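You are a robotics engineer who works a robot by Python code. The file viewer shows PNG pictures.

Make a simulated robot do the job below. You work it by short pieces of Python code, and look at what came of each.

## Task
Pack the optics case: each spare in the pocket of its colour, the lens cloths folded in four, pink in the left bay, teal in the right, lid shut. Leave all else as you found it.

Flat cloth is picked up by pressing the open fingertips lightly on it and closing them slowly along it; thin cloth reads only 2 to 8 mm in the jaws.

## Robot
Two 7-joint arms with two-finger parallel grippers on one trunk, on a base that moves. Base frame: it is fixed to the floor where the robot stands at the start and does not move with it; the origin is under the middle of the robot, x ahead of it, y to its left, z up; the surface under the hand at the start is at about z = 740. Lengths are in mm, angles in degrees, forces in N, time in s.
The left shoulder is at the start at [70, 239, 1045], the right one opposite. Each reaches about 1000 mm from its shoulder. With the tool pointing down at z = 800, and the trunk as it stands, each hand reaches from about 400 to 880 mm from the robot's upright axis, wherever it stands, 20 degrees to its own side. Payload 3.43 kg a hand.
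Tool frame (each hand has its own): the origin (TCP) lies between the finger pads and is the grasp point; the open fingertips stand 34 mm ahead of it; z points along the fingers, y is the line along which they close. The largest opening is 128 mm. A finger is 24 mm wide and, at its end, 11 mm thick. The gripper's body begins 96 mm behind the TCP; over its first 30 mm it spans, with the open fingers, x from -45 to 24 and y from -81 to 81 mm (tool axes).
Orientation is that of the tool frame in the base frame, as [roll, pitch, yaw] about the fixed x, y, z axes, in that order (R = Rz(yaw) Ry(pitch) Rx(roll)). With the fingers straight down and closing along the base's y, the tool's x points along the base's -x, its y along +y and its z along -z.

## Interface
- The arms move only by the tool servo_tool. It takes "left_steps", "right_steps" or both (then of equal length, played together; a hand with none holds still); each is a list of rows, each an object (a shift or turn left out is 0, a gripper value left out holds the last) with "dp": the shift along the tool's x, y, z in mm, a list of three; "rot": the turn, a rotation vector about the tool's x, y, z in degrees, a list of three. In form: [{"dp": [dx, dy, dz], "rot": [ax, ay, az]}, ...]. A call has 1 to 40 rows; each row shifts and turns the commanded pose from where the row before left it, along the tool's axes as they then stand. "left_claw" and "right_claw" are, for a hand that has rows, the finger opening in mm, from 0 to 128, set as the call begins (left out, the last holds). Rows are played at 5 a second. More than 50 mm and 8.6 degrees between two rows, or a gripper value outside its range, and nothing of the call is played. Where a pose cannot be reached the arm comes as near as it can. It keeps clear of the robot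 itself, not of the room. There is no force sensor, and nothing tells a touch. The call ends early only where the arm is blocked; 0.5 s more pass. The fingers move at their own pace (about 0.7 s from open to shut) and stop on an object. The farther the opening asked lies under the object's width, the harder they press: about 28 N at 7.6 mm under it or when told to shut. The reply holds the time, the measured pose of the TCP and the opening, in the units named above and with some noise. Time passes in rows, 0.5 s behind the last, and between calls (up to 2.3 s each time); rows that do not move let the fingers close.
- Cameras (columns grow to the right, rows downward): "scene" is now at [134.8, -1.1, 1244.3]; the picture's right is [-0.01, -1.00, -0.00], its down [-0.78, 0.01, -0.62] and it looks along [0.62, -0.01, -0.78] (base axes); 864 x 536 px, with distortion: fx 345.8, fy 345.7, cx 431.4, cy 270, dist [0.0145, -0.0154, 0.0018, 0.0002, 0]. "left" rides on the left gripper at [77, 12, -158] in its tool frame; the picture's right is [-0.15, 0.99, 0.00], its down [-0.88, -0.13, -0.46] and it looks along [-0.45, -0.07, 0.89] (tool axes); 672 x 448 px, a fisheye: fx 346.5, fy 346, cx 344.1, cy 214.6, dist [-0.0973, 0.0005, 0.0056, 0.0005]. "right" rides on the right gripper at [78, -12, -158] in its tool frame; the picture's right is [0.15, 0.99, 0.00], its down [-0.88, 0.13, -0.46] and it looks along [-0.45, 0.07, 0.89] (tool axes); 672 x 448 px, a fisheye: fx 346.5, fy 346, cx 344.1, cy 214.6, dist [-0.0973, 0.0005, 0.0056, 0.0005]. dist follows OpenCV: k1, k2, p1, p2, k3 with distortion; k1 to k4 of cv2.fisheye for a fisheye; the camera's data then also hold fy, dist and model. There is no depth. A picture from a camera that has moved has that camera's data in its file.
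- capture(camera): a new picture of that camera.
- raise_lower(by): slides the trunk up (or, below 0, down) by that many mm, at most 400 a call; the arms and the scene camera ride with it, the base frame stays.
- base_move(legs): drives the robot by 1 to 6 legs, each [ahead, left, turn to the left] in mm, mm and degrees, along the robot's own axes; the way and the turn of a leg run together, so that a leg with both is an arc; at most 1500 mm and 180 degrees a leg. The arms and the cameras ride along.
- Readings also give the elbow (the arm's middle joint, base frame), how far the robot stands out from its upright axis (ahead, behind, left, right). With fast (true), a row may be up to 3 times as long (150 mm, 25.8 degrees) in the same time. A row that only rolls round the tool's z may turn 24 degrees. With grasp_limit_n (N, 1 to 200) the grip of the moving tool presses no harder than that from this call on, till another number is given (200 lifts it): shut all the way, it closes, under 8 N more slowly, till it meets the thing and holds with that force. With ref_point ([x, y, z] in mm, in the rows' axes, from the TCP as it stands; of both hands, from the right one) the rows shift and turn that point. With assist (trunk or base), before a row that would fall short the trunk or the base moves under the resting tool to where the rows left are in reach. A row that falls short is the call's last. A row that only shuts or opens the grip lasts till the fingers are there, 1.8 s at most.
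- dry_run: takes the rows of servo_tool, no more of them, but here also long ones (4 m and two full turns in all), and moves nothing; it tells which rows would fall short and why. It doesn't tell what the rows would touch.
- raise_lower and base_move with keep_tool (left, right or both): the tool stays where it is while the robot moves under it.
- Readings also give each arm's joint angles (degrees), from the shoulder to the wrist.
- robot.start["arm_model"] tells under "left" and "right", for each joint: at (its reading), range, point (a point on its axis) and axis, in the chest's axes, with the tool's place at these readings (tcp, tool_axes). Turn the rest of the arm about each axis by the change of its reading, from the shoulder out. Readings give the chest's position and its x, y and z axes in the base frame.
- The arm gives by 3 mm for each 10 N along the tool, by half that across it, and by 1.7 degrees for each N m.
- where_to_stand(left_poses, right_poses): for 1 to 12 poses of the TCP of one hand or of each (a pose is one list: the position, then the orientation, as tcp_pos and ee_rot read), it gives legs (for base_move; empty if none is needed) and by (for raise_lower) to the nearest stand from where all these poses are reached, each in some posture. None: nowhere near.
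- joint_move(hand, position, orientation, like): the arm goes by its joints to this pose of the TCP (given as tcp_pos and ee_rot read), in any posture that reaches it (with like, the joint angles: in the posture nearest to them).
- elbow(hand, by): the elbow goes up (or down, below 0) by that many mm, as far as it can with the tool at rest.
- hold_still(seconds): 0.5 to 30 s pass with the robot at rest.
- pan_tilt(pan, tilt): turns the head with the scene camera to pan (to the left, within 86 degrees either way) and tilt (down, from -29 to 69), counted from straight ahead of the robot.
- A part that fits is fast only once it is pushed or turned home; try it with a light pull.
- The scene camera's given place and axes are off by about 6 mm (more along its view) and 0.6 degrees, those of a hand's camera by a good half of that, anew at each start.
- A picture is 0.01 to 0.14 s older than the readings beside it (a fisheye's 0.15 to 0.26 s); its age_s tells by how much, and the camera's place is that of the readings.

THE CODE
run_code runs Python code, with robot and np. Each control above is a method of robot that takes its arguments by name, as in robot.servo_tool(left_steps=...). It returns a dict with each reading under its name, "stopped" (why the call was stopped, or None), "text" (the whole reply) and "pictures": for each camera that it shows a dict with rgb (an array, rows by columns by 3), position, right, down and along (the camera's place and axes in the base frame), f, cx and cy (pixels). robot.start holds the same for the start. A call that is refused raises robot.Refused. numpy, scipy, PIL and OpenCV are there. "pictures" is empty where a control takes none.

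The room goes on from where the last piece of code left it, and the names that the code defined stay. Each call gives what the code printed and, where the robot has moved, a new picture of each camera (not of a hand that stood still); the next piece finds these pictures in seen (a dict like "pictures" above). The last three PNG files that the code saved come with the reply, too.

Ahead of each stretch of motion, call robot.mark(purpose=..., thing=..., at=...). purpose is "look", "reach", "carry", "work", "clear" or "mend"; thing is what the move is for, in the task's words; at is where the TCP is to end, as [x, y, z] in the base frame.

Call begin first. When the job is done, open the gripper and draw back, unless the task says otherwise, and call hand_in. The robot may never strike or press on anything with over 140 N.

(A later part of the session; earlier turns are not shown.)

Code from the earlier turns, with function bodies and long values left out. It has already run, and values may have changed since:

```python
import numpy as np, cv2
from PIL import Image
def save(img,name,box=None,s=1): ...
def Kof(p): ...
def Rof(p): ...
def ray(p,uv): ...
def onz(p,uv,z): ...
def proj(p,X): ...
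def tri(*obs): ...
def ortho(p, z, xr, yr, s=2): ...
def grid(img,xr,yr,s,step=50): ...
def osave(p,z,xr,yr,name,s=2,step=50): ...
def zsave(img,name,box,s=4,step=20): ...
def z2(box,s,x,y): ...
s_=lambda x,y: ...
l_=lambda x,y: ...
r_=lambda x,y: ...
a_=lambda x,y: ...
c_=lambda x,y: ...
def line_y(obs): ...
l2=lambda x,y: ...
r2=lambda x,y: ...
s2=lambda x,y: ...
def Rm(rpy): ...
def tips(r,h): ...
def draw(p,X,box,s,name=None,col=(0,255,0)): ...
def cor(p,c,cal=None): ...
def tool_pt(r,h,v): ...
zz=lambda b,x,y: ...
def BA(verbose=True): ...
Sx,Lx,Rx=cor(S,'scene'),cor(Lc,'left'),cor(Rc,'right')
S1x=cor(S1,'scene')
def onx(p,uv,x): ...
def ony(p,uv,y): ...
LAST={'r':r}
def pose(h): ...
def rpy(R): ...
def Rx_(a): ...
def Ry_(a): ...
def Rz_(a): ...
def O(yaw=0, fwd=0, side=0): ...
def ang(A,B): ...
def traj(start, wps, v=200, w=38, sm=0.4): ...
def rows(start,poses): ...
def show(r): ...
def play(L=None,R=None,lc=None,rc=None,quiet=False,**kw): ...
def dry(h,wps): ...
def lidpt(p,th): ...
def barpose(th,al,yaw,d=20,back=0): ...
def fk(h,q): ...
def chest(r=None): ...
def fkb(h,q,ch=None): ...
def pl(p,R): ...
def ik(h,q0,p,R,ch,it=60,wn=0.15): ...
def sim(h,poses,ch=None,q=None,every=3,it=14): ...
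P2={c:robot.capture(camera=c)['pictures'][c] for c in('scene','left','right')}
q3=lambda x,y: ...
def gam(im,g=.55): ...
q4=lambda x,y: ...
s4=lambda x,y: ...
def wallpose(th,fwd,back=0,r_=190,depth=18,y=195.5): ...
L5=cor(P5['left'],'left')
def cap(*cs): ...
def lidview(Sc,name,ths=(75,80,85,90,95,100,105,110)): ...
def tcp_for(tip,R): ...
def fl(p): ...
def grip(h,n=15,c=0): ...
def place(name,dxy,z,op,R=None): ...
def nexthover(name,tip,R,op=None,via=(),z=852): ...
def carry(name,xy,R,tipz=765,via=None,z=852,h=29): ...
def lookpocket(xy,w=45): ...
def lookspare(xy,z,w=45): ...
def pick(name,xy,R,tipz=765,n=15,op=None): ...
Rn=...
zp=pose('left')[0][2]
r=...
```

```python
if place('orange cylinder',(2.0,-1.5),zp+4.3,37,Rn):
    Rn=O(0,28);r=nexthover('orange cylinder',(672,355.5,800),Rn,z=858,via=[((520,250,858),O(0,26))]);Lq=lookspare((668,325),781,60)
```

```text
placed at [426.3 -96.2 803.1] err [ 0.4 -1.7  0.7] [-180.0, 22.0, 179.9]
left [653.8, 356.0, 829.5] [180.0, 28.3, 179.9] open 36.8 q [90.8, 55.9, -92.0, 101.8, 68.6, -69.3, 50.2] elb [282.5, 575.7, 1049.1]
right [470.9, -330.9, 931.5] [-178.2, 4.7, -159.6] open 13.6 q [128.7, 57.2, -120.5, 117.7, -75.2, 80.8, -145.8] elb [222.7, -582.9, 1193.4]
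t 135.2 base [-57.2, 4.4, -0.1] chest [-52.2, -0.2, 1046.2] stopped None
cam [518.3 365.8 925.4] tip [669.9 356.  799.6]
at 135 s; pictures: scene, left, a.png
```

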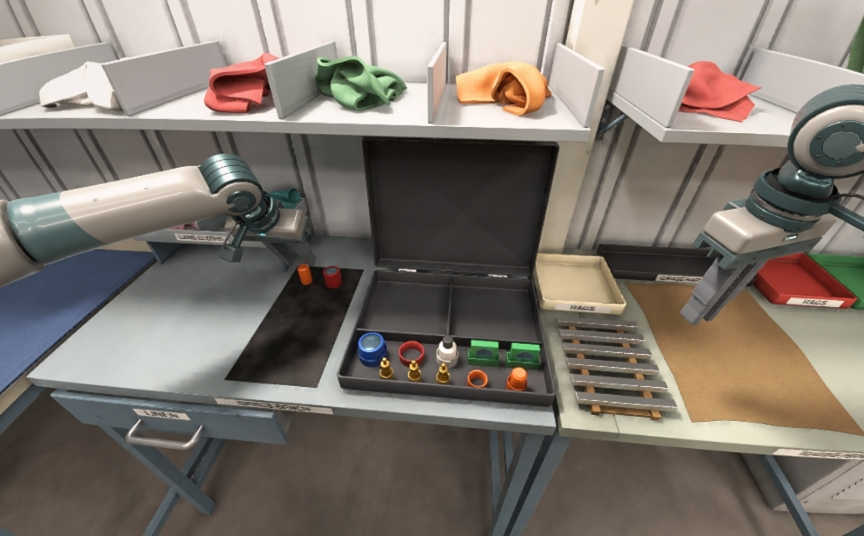

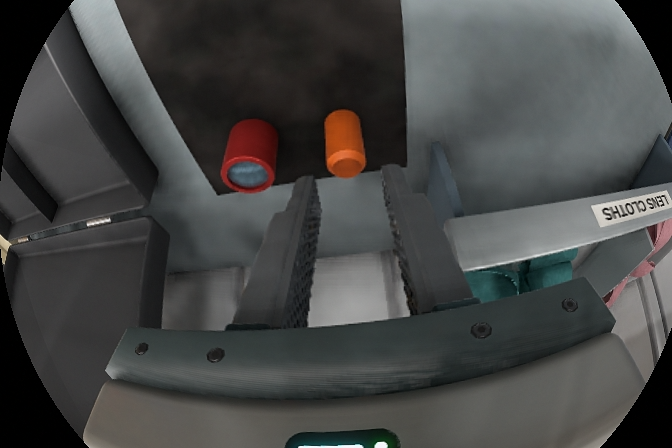

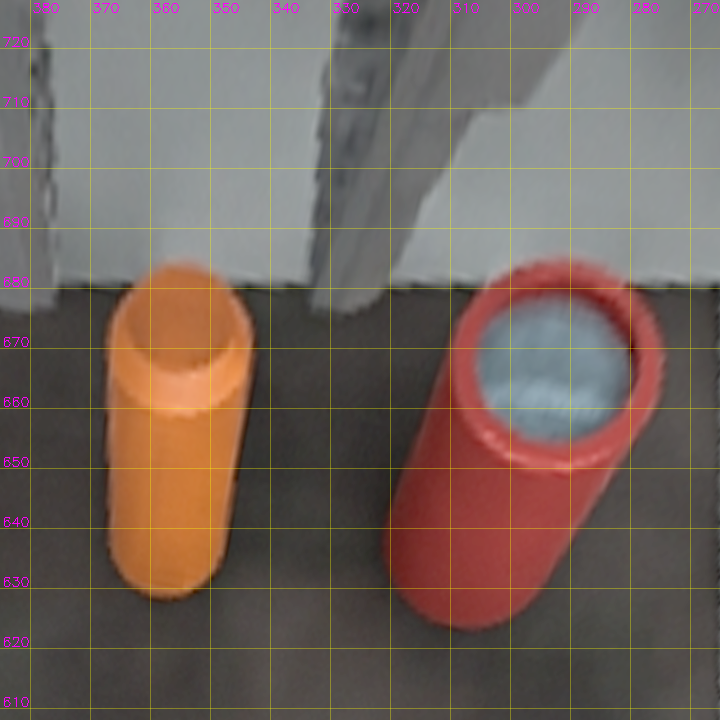

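```python
r=pick('orange cylinder',(674,355),Rn,tipz=767.5,n=15);zp=pose('left')[0][2]
if 19<r['left_opening']<27:
    r=carry('orange cylinder',(438,-29.8),Rn,tipz=767.5,via=[((615,353,826),Rn,140),((540,320,862),Rn),((470,220,866),Rn)],z=870);Lq=lookpocket((440,-30),30)
```

```text
picked at [0.7 1.6 1.9] opening 22.9
left [423.0, -33.2, 825.9] [179.8, 27.8, -179.9] open 22.9 q [92.4, 9.6, -93.7, 128.2, 65.2, -99.5, 117.5] elb [440.8, 277.6, 1058.5]
right [471.0, -332.4, 929.5] [-178.3, 4.8, -159.5] open 13.6 q [128.8, 57.1, -120.4, 117.7, -75.0, 80.9, -145.7] elb [222.0, -585.4, 1190.8]
t 142.4 base [-57.2, 4.4, -0.1] chest [-52.5, -1.3, 1044.6] stopped None
cam [288.4 -24.8 921.3] tip [438.9 -33.1 795.8]
at 142 s; pictures: scene, left, a.png
```

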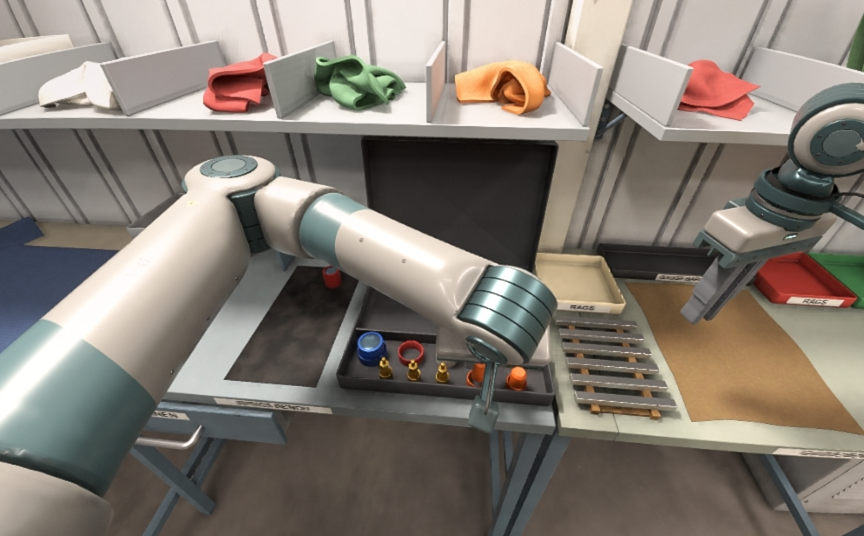

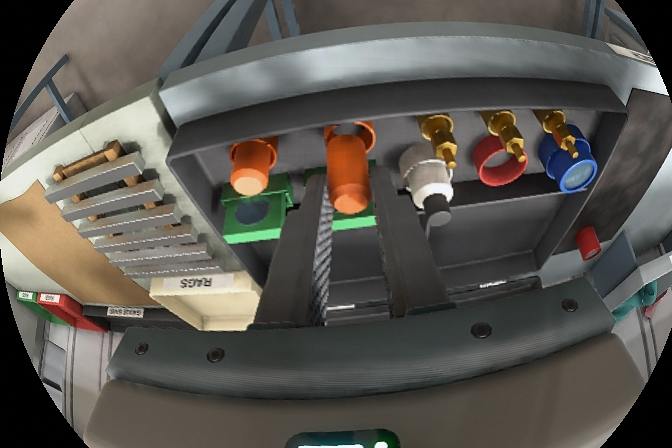

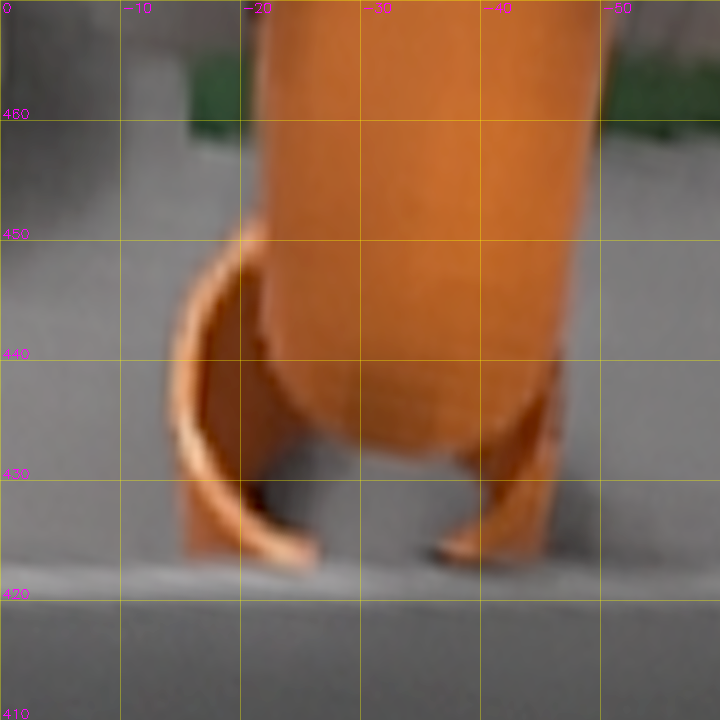

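```python
if place('orange cylinder',(0,3.3),zp+4.3,36,Rn):
    r=nexthover('red lens',(669,292,800),Rn,z=858,via=[((520,215,858),Rn)],op=48);Lq=lookspare((660,292),781,40)
```

```text
placed at [424.  -30.  803.8] err [ 1.  -0.1  0.1] [-179.8, 28.1, -179.9]
left [653.7, 290.0, 832.9] [179.7, 27.8, 179.8] open 47.7 q [91.7, 49.5, -93.1, 103.9, 66.8, -72.4, 58.4] elb [316.4, 543.4, 1055.1]
right [470.9, -333.2, 929.2] [-178.1, 4.7, -159.6] open 13.6 q [128.5, 57.3, -120.6, 117.9, -75.4, 80.6, -145.7] elb [219.8, -585.2, 1192.5]
t 148.0 base [-57.2, 4.4, -0.1] chest [-53.1, -0.9, 1048.2] stopped None
cam [518.8 299.1 928.4] tip [669.6 290.1 802.8]
at 148 s; pictures: scene, left, a.png
```

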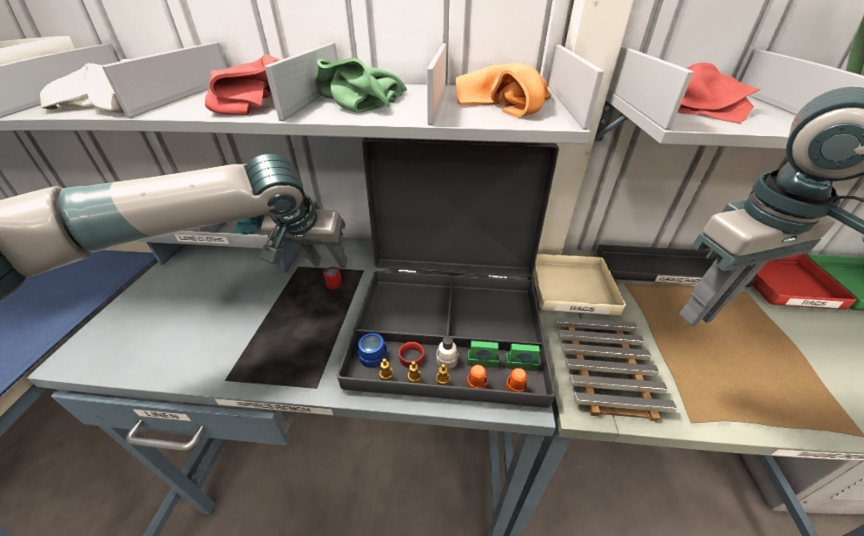

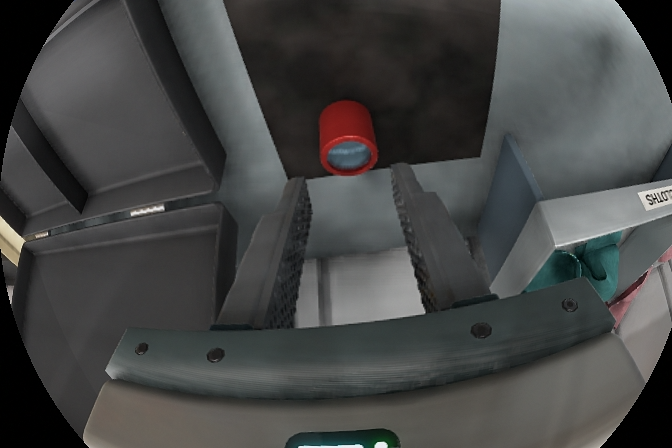

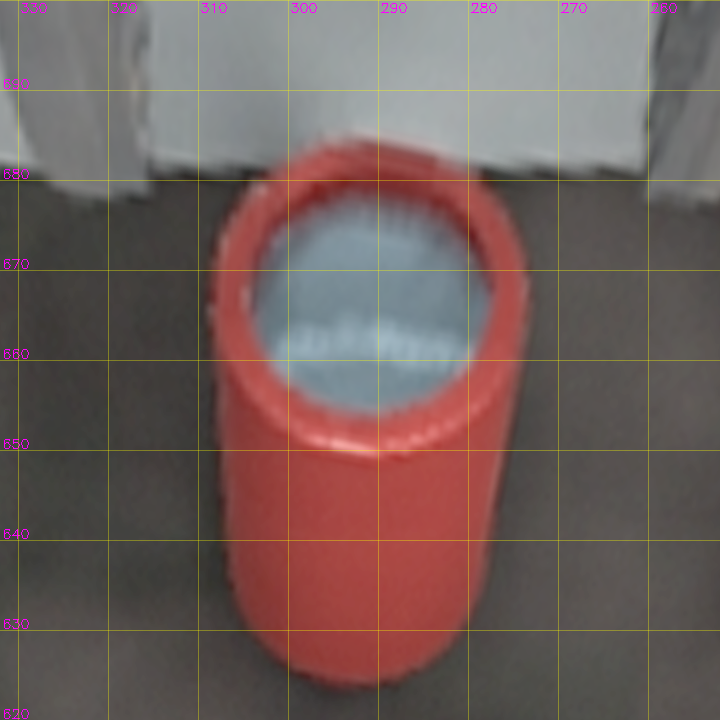

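```python
r=pick('red lens',(670,290.8),Rn,tipz=767.5,n=15);zp=pose('left')[0][2]
if 31<r['left_opening']<39:
    r=carry('red lens',(482.5,87.3),Rn,tipz=767.5,via=[((615,287,826),Rn,140),((545,250,853),Rn)],z=855);Lq=lookpocket((484,87),36)
```

```text
picked at [-1.4  1.  -1.5] opening 35.0
left [470.2, 88.3, 827.7] [-180.0, 27.8, -179.9] open 34.9 q [91.8, 29.7, -93.4, 133.0, 62.3, -93.6, 103.2] elb [400.9, 421.6, 1056.8]
right [470.6, -332.8, 930.5] [-178.3, 4.8, -159.6] open 13.6 q [129.2, 57.1, -121.0, 117.7, -74.9, 80.6, -145.9] elb [222.1, -586.8, 1195.7]
t 153.5 base [-57.2, 4.4, -0.1] chest [-52.7, -1.2, 1046.0] stopped None
cam [334.7  97.4 924.3] tip [486.1  88.3 797.6]
at 153 s; pictures: scene, left, a.png
```

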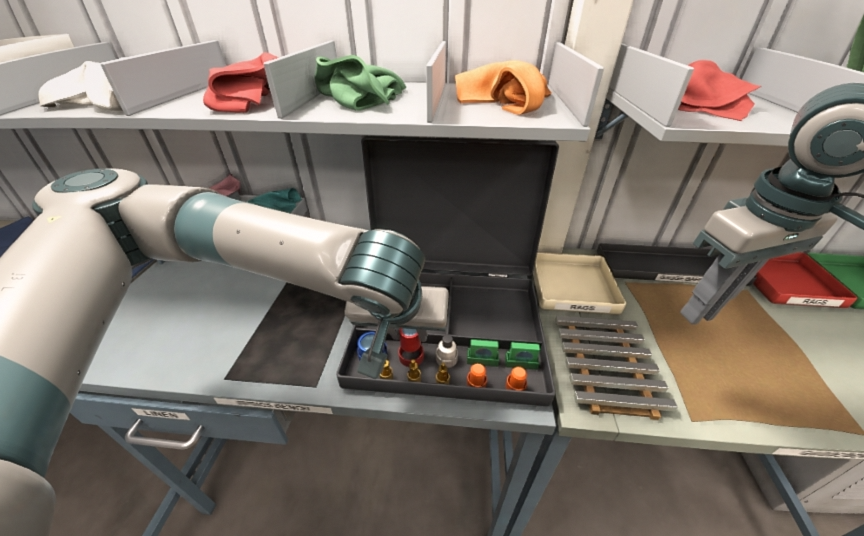

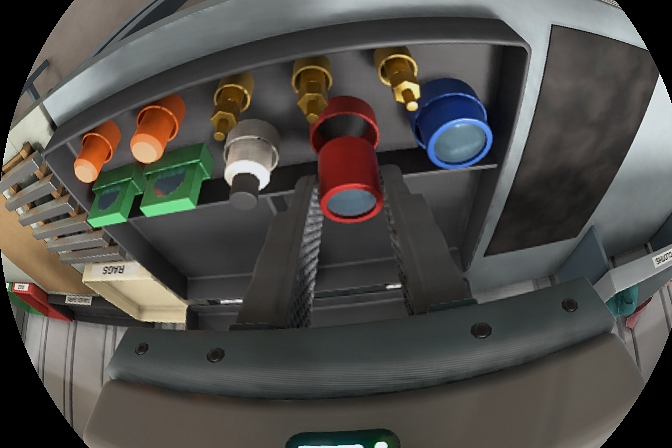

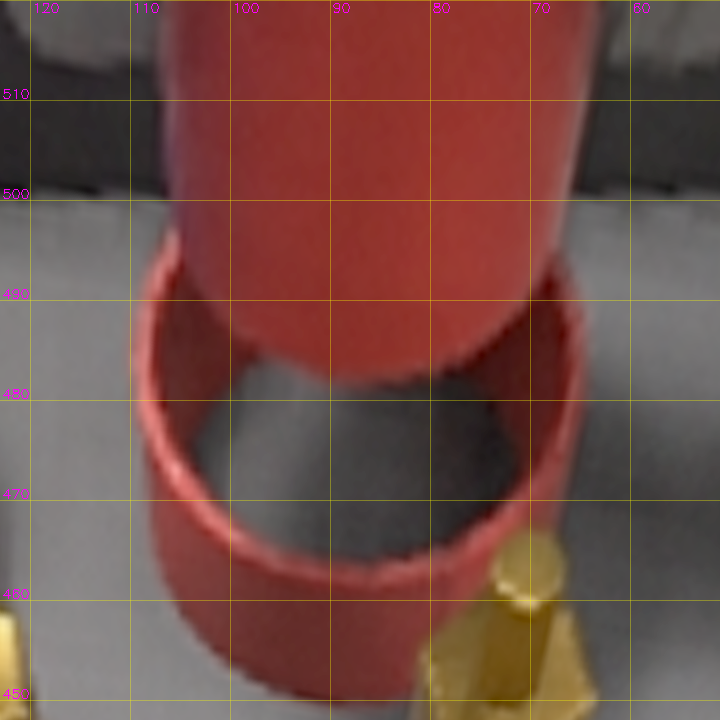

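```python
if place('red lens',(-5.3,0.2),zp+4.3,46,Rn):
    p,R0=pose('left');e=np.array([560,520,965.]);Re=O(0,45)
    robot.mark(purpose="reach",thing="lens cloths",at=fl(e))
    r=play(L=traj((p,R0),[(p+[0,0,25],R0,130),(p+[0,8,55],R0,160),(e,Re)],v=230))
    SA,LA=cap('scene','left')
    robot.mark(purpose="look",thing="floor beside and behind the robot",at=fl(e))
    r=robot.pan_tilt(pan=86,tilt=62);LAST['r']=r
    zsave(SA['rgb'],'a.png',(330,260,570,410),5)
```

```text
placed at [463.   86.6 799.6] err [-1.9 -1.9 -0.7] [180.0, 28.3, 179.9]
left [558.8, 520.0, 966.7] [-179.9, 44.9, -179.7] open 46.0 q [100.2, 83.8, -86.3, 114.3, 72.4, -63.8, 34.8] elb [92.0, 660.0, 1060.9]
right [470.7, -329.9, 929.1] [-178.2, 4.7, -159.6] open 13.6 q [129.1, 57.0, -121.0, 117.5, -74.9, 80.6, -146.0] elb [222.4, -586.0, 1194.2]
t 159.4 base [-57.2, 4.4, -0.1] chest [-53.2, -0.1, 1044.5] stopped None
at 161 s; pictures: scene, left, a.png
```

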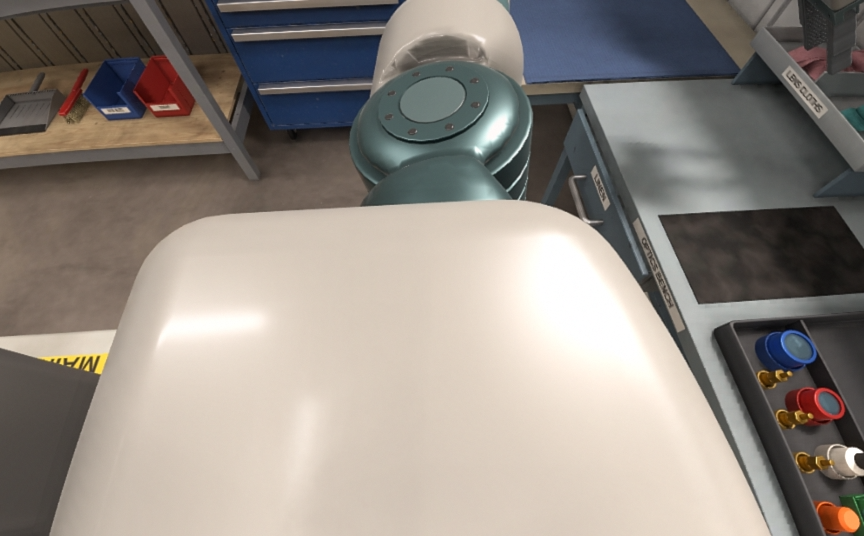

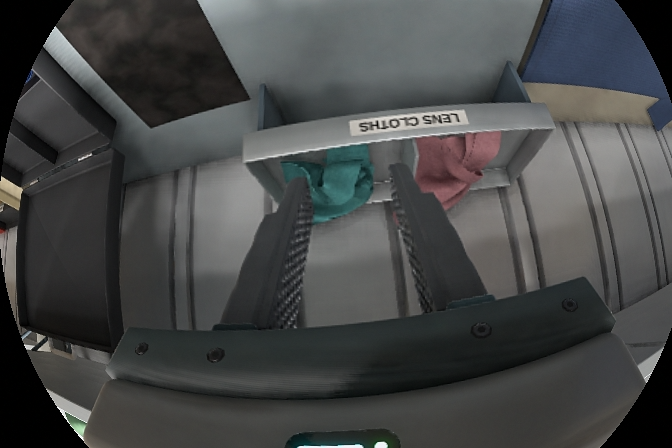

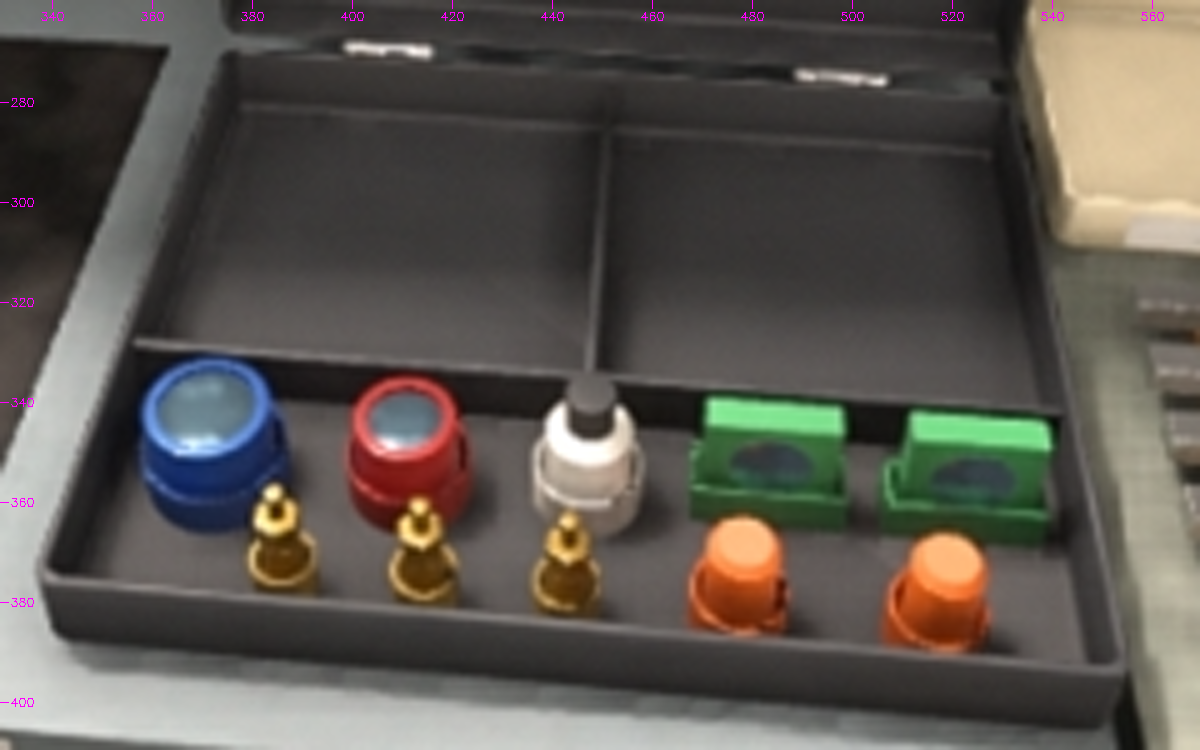

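```python
SB,=cap('scene');print(SB['position'])
zsave(SB['rgb'],'a.png',(0,280,200,536),4)
for z in(0,200,400,600,800,900): print(z,onz(SB,(0,335),z),onz(SB,(117,328),z),onz(SB,(50,360),z))
print('rack foot',onz(SB,(255,178),0),'cabinet',onz(SB,(290,135),0), 'bench corner',onz(SB,(584,85),740))
osave(SB,0,(-1300,700),(0,1600),'b.png',.6,200)
zsave(P2['right']['rgb'],'c.png',(440,0,672,340),3)
```

```text
[  -5.2   70.5 1225.6]
0 [-1580.8   553.      0. ] [-1133.9   550.4     0. ] [-1339.7   446.3     0. ]
200 [-1323.7   474.3   200. ] [-949.7  472.1  200. ] [-1122.    384.9   200. ]
400 [-1066.6   395.6   400. ] [-765.5  393.8  400. ] [-904.2  323.6  400. ]
600 [-809.5  316.8  600. ] [-581.3  315.5  600. ] [-686.4  262.3  600. ]
800 [-552.4  238.1  800. ] [-397.2  237.2  800. ] [-468.6  201.   800. ]
900 [-423.8  198.7  900. ] [-305.1  198.   900. ] [-359.8  170.3  900. ]
rack foot [-743.9 1243.6    0. ] cabinet [-615.3 1516.6    0. ] bench corner [375.8 752.5 740. ]
at 161 s; pictures: a.png, b.png, c.png
```

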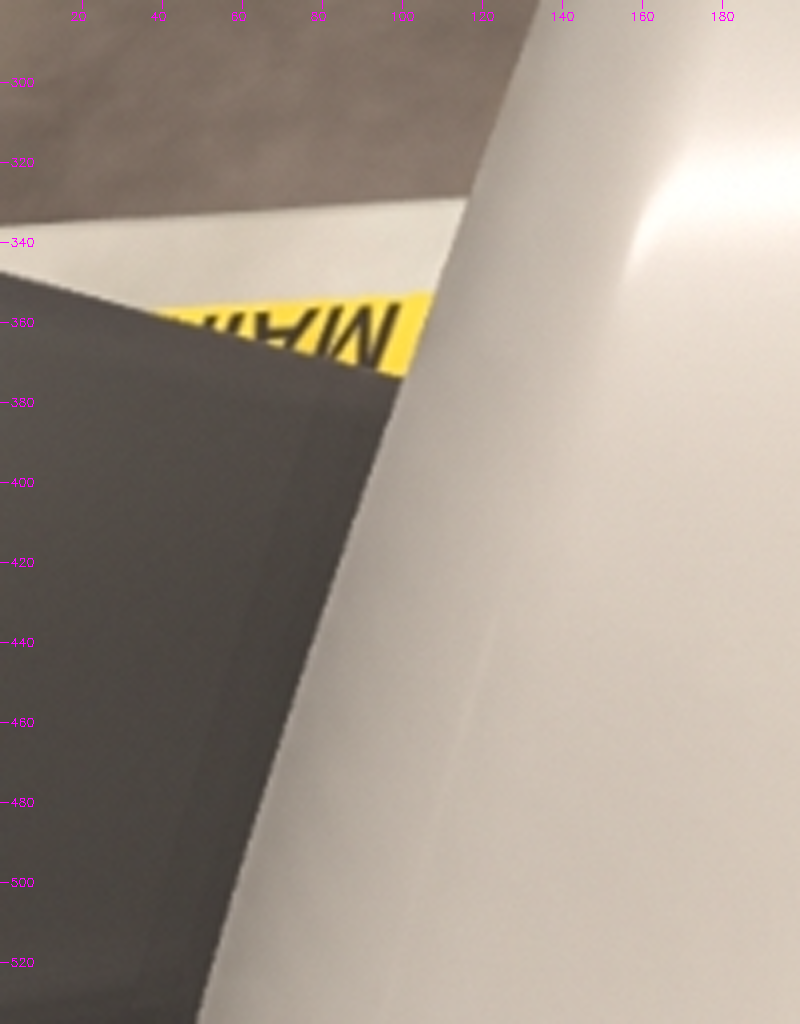

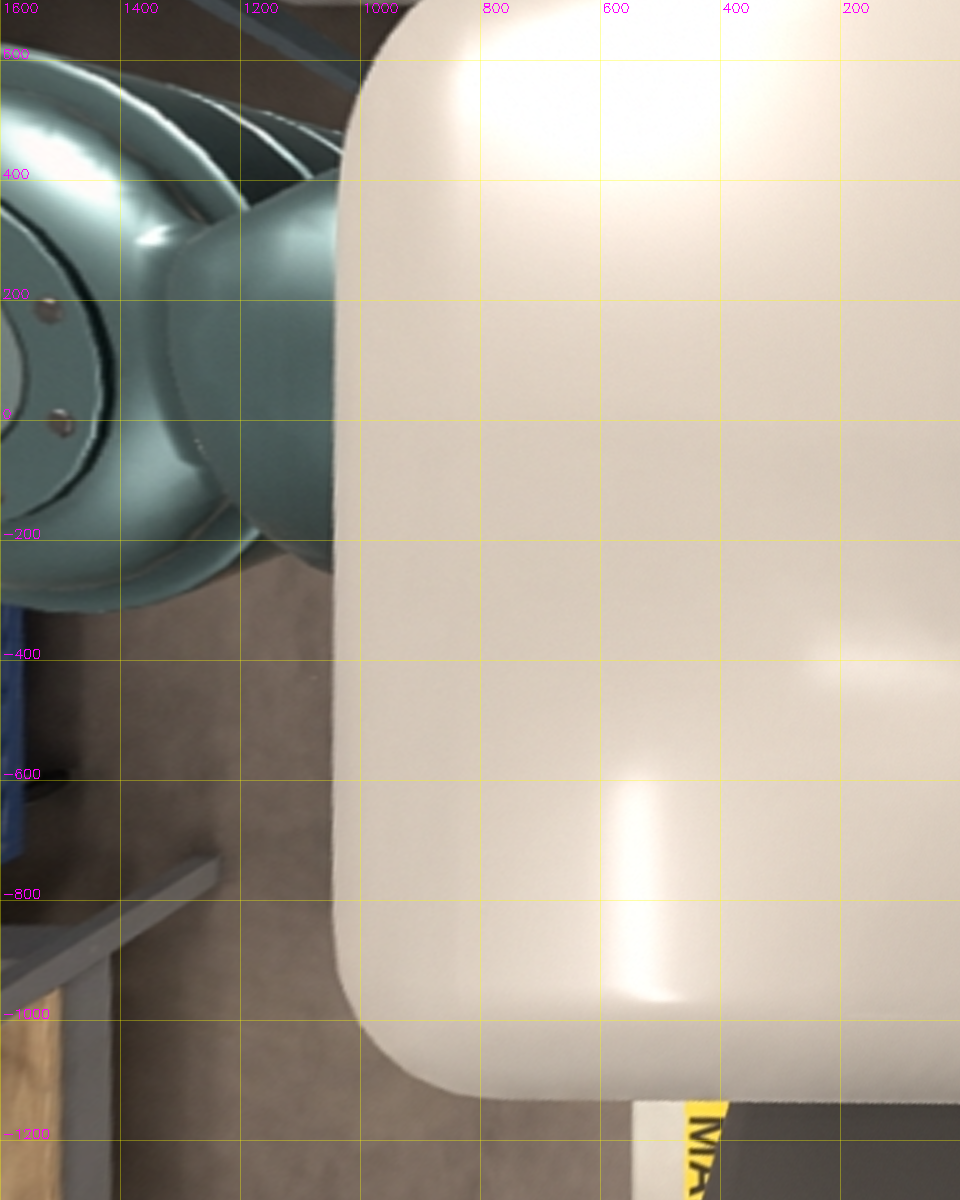

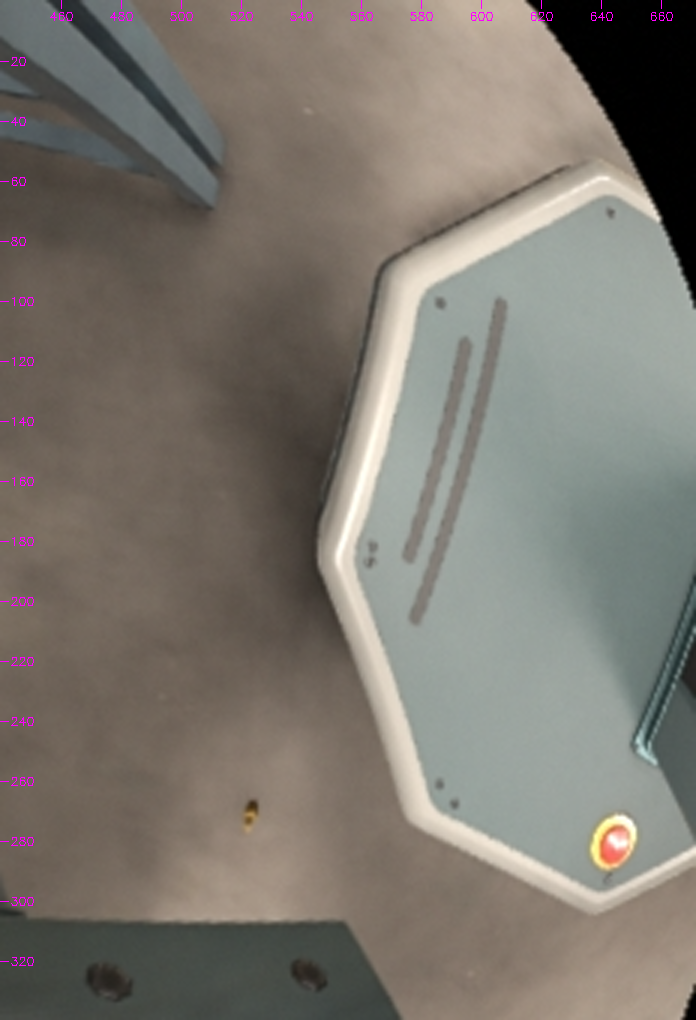

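```python
R2=cor(P2['right'],'right');c3=lambda x,y:z2((440,0),3,x,y)
V=[(600,160),(385,265),(320,560),(412,820),(598,912)]
print('front edge',line_y([(R2,c3(345,410)),(dict(Sx,position=Sx['position']+[-54,0,0]),(430,472))]))
for z in(150,200,250):
    print(z,[ (onz(R2,c3(*v),z)[:2]-[-55.3,-1.2]).round(0) for v in V])
print(tri((R2,c3(252,806)),(Sx,(279,527.5)),(Rx,r_(610,117))))
print([(onz(Sx,v,z)[:2]-[-2.7,-1.3]).round(0) for z in(150,200,250) for v in[(388,472),(480,472),(332,535)]])
```

```text
front edge (array([230.9, 160.4]), array([-0., -0.]))
150 [array([  86., -297.]), array([ 278., -115.]), array([270., 138.]), array([ 91., 314.]), array([-169.,  314.])]
200 [array([ 100., -282.]), array([ 280., -111.]), array([273., 127.]), array([104., 292.]), array([-140.,  292.])]
250 [array([ 114., -268.]), array([ 283., -107.]), array([276., 115.]), array([118., 270.]), array([-110.,  270.])]
(array([173.7, 435.6,  15.6]), [4.7, 2.3, 2.4])
[array([290., 124.]), array([ 288., -127.]), array([155., 255.]), array([283., 119.]), array([ 281., -121.]), array([154., 243.]), array([276., 114.]), array([ 274., -115.]), array([153., 232.])]
at 161 s; pictures: none, as the robot has not moved
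```

```python
robot.mark(purpose="reach",thing="pink lens cloth",at=[568,700,967])
r=robot.base_move(legs=[[9,180,0]]);print(r['text'])
r=robot.pan_tilt(pan=24,tilt=36);LAST['r']=r
SC,LC=cap('scene','left')
uv=proj(SC,[770,570,860]);u,v=int(uv[0]),int(uv[1])
zsave(SC['rgb'],'a.png',(u-100,v-50,u+100,v+50),7)
zsave(LC['rgb'],'b.png',(90,80,450,260),4)
zsave(LA['rgb'],'c.png',(220,80,580,260),4)
```

```text
time: 163.3
left_tcp_pos: [568.2, 700.5, 965.7]
left_ee_rot: [-179.8, 44.9, -179.7]
left_opening: 46.0
left_joint angles: [100.1, 83.8, -86.3, 114.3, 72.5, -63.7, 34.7]
left_elbow: [102.2, 842.7, 1061.6]
right_tcp_pos: [479.6, -149.5, 931.1]
right_ee_rot: [-178.1, 4.7, -159.7]
right_opening: 13.6
right_joint angles: [129.1, 57.0, -121.0, 117.5, -74.9, 80.6, -145.9]
right_elbow: [231.3, -405.0, 1192.1]
trunk travel left (down, up): [-525.0, 415.0]
robot x, y, heading: [-45.5, 176.7, -0.1]
stands out: [647.0, 299.0, 735.0, 665.0]
chest position: [-44.6, 181.9, 1043.9]
chest axes: [[1.0, -0.0018, -0.003], [0.0018, 1.0, -0.0014], [0.003, 0.0014, 1.0]]
head pan, tilt: [85.8, 61.9]
at 165 s; pictures: scene, right, left, a.png, b.png, c.png
```

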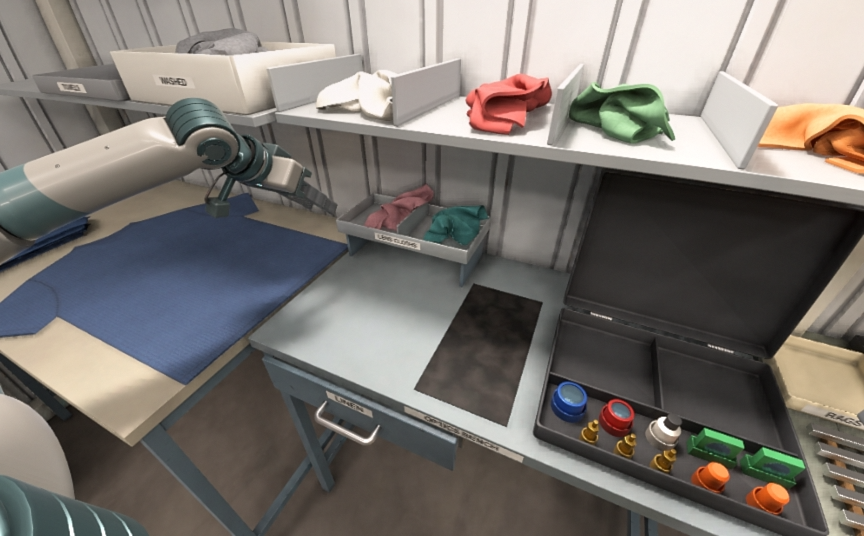

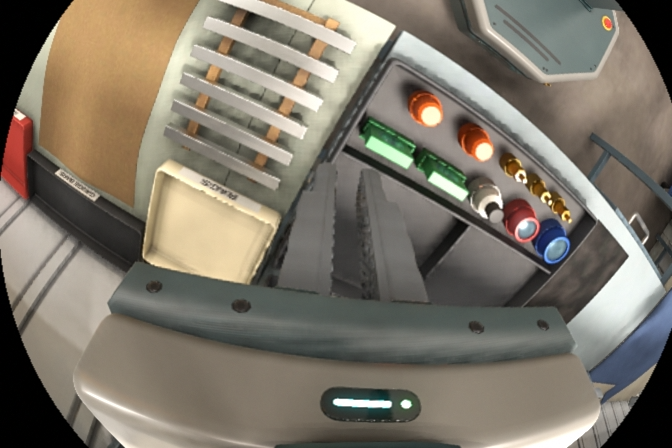

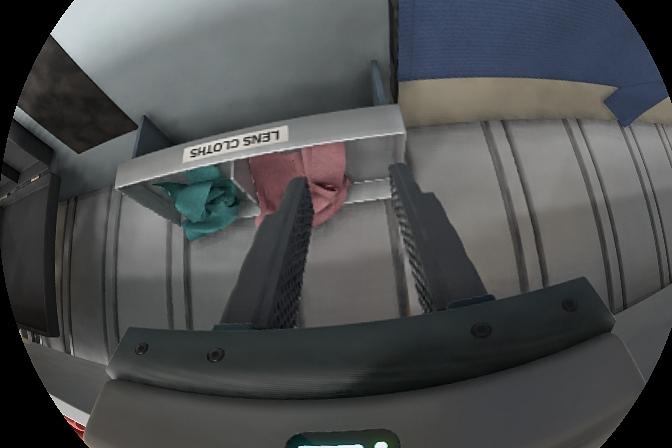

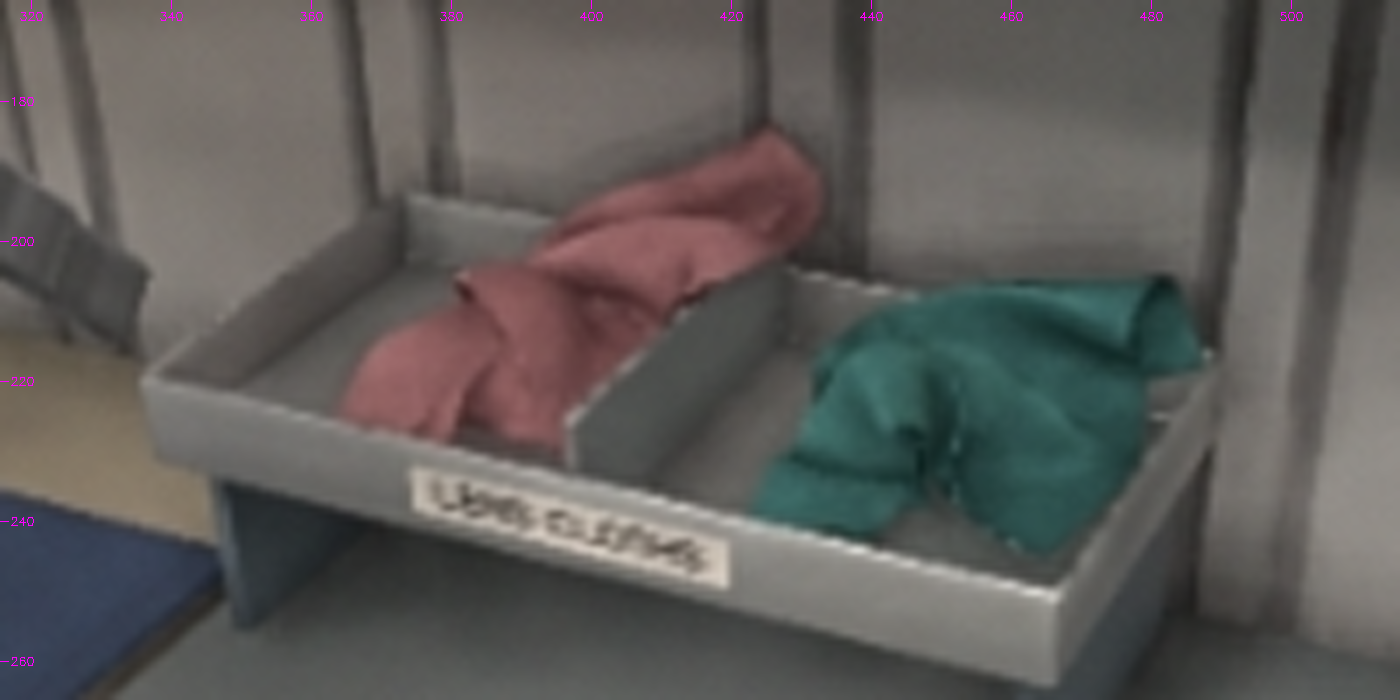

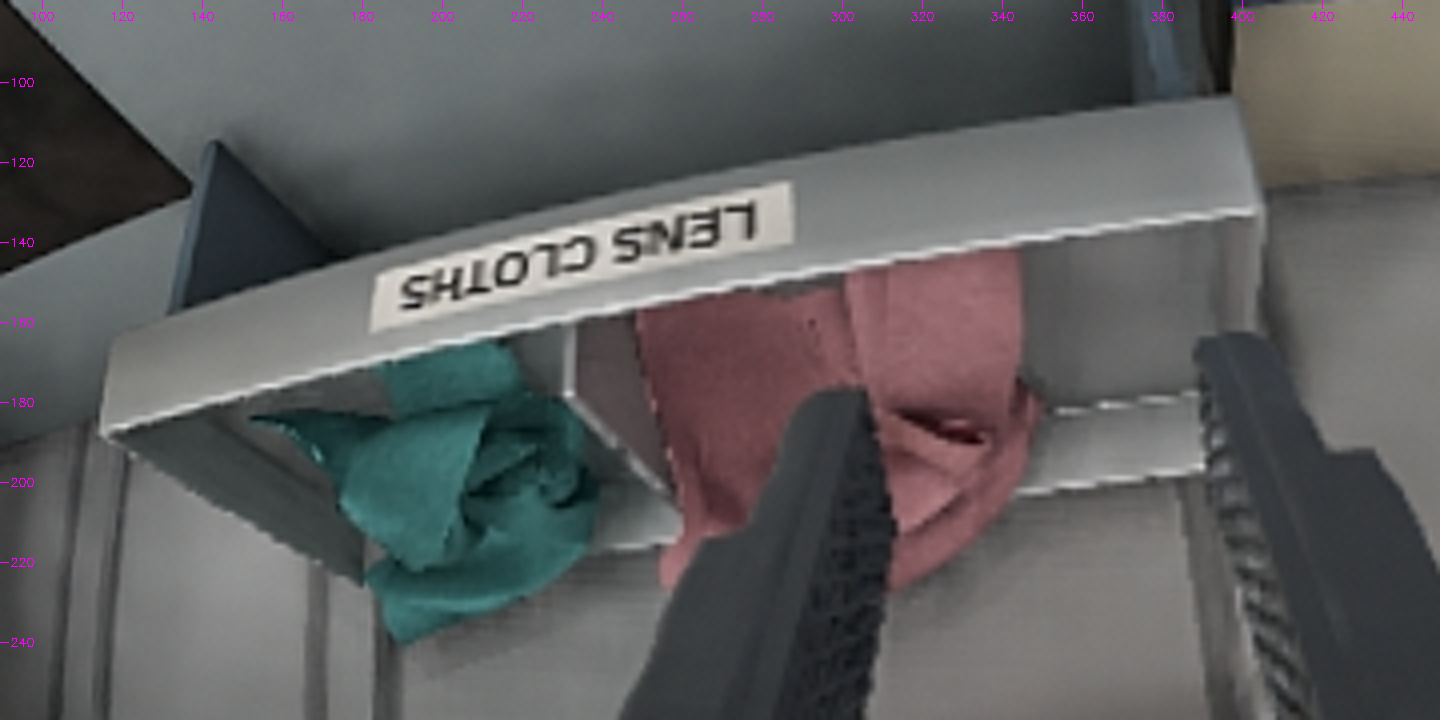

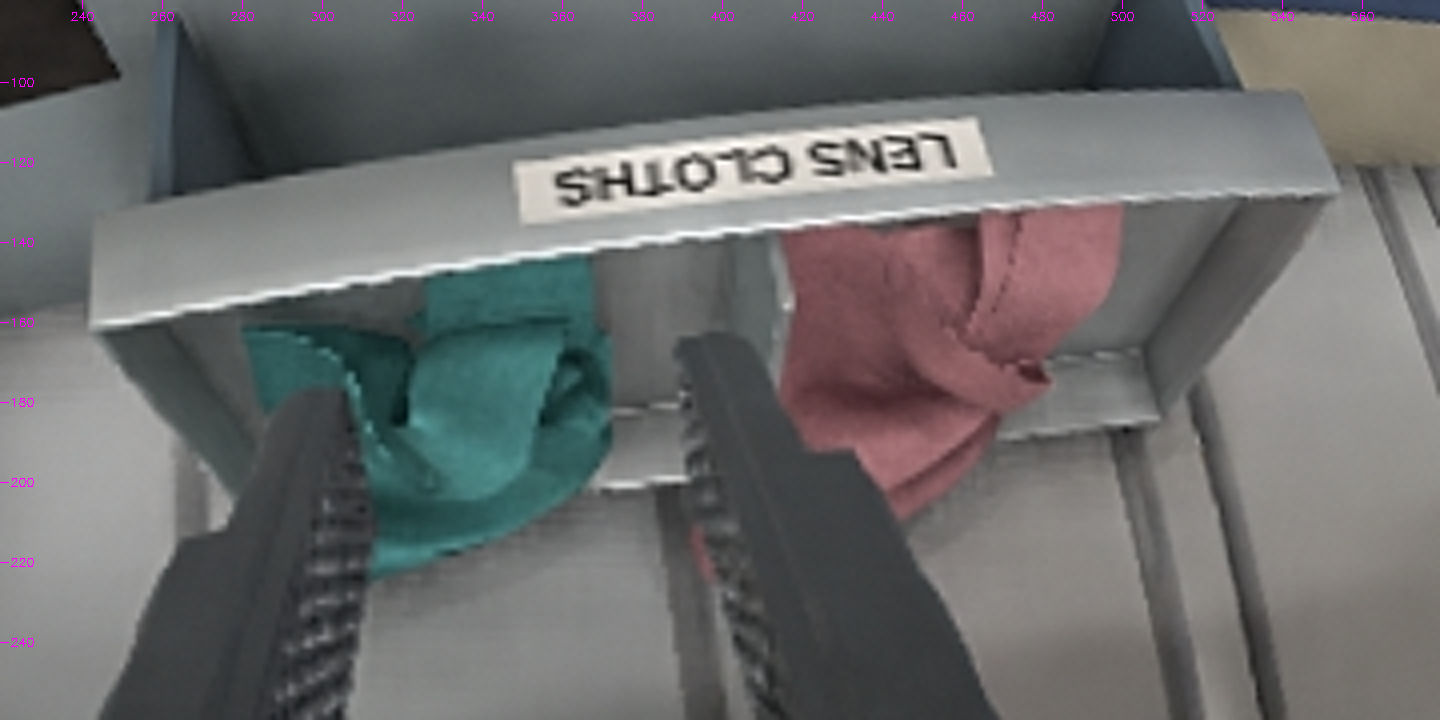

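```python
def capn(c,n=6):
    ps=[robot.capture(camera=c)['pictures'][c] for _ in range(n)];q=cor(ps[0],c)
    q['rgb']=np.mean([p['rgb'].astype(float) for p in ps],0).round().astype(np.uint8);q['var']=np.abs(ps[0]['rgb'].astype(int)-ps[-1]['rgb']).mean();return q
def virt(p,X,half=110,n=700,g=.75):
    # upright pinhole view centred on X, +-half mm at X
    o=np.array(p['position']);a=np.array(X,float)-o;D=np.linalg.norm(a);a/=D;rt=np.cross(a,[0,0,1.]);rt/=np.linalg.norm(rt);dn=np.cross(a,rt);f=n/2/half*D
    v=dict(position=o,right=rt,down=dn,along=a,f=f,fy=f,cx=n/2,cy=n/2,dist=np.zeros(5),model='radial')
    U,V=np.meshgrid(np.arange(n),np.arange(n));d=((U-n/2)/f)[...,None]*rt+((V-n/2)/f)[...,None]*dn+a
    uv=proj(p,o+d.reshape(-1,3)*100).reshape(n,n,2).astype(np.float32)
    v['rgb']=gam(cv2.remap(p['rgb'],uv[...,0],uv[...,1],cv2.INTER_CUBIC),g);return v
def ticks(im,step=100):
    im=im.copy()
    for k in range(step,im.shape[1],step): cv2.line(im,(k,0),(k,8),(255,255,0),1);cv2.putText(im,str(k),(k-14,22),0,.45,(255,255,0),1)
    for k in range(step,im.shape[0],step): cv2.line(im,(0,k),(8,k),(255,255,0),1);cv2.putText(im,str(k),(10,k+4),0,.45,(255,255,0),1)
    return im
def vsave(vs,name,X=None):
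    ims=[]
    for v in vs:
        im=ticks(v['rgb'])
        if X is not None:
            for u,w_ in np.array(proj(v,X)).reshape(-1,2): cv2.circle(im,(int(u),int(w_)),3,(0,255,0),-1)
        ims.append(im)
    Image.fromarray(np.hstack(ims)).save(name)
SC,LC=capn('scene'),capn('left');print(SC['var'],LC['var'])
Xp=[770,635,860]
VP=[virt(p,Xp,100) for p in(SC,LC,LA,Lx,Sx,S1x)]
vsave(VP[:2],'a.png');vsave(VP[2:4],'b.png');vsave(VP[4:],'c.png')
```

```text
0.8043916701216142 1.4638970822704083
at 165 s; pictures: a.png, b.png, c.png
```

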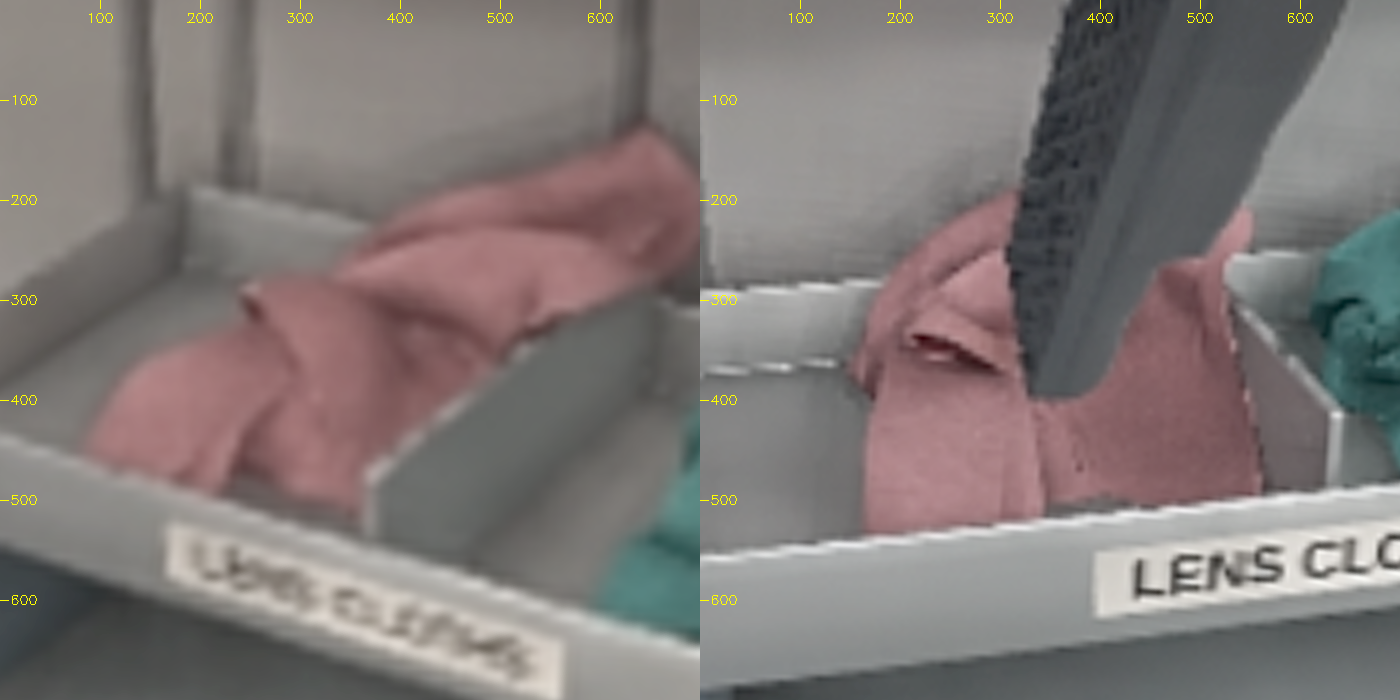

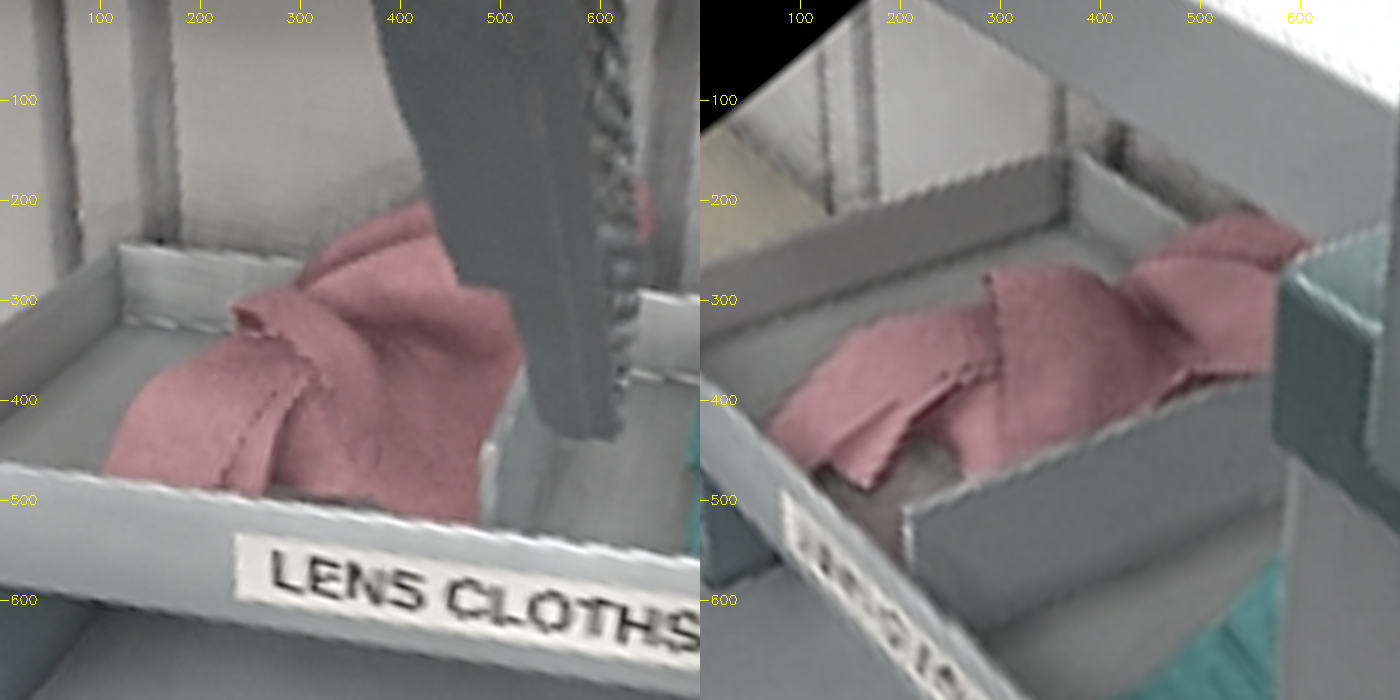

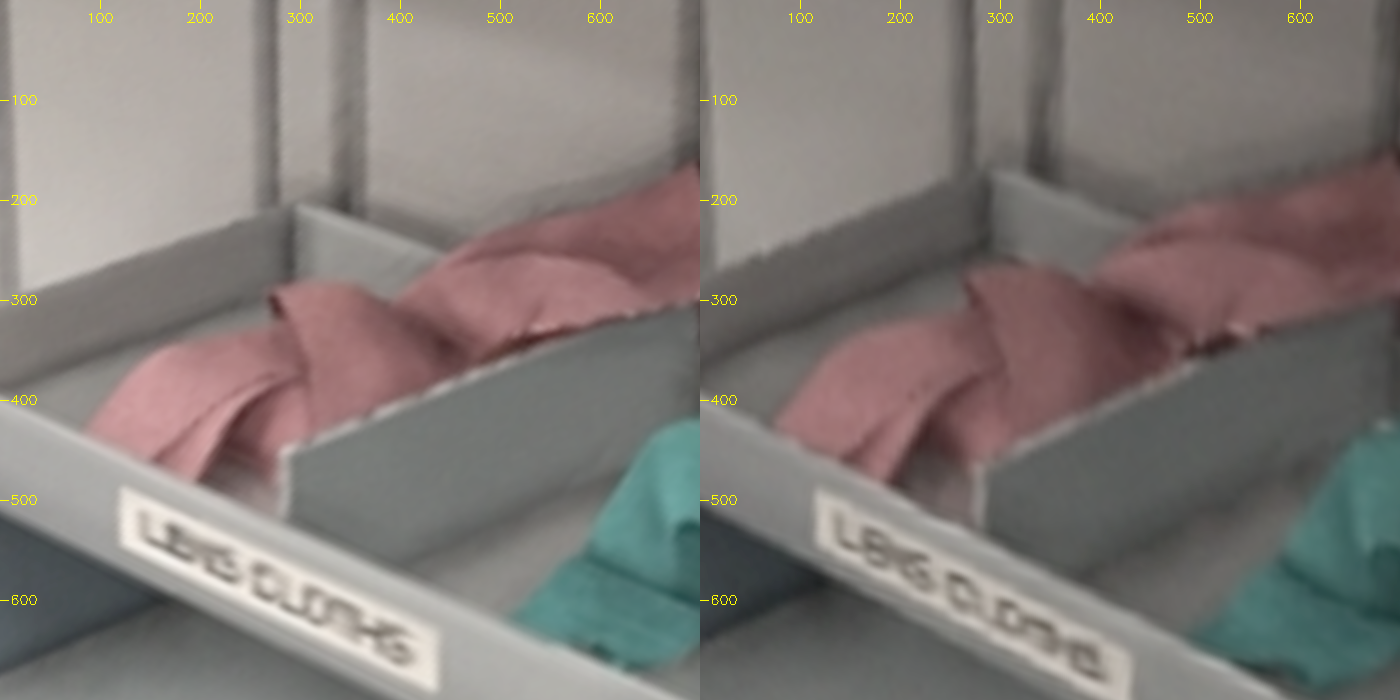

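```python
import time
A_=tri((VP[0],(243,292)),(VP[1],(208,335)),(VP[2],(232,308)),(VP[3],(287,273)),(VP[4],(268,295)));print('A',A_)
print('front corner',tri((VP[3],(168,487)),(VP[4],(195,490))))
VB=[virt(p,[835,590,890],60,460) for p in(SC,Sx,L5)];vsave(VB,'a.png')
Xt=[770,490,860]
VT=[virt(p,Xt,100) for p in(SC,LC,LA,Sx)]
vsave(VT[:2],'b.png');vsave(VT[2:4],'c.png')
```

```text
A (array([774.8, 673.9, 865.9]), [0.8, 1.0, 1.7, 1.0, 1.3])
front corner (array([709. , 635.1, 836.5]), [0.3, 0.3])
at 165 s; pictures: a.png, b.png, c.png
```

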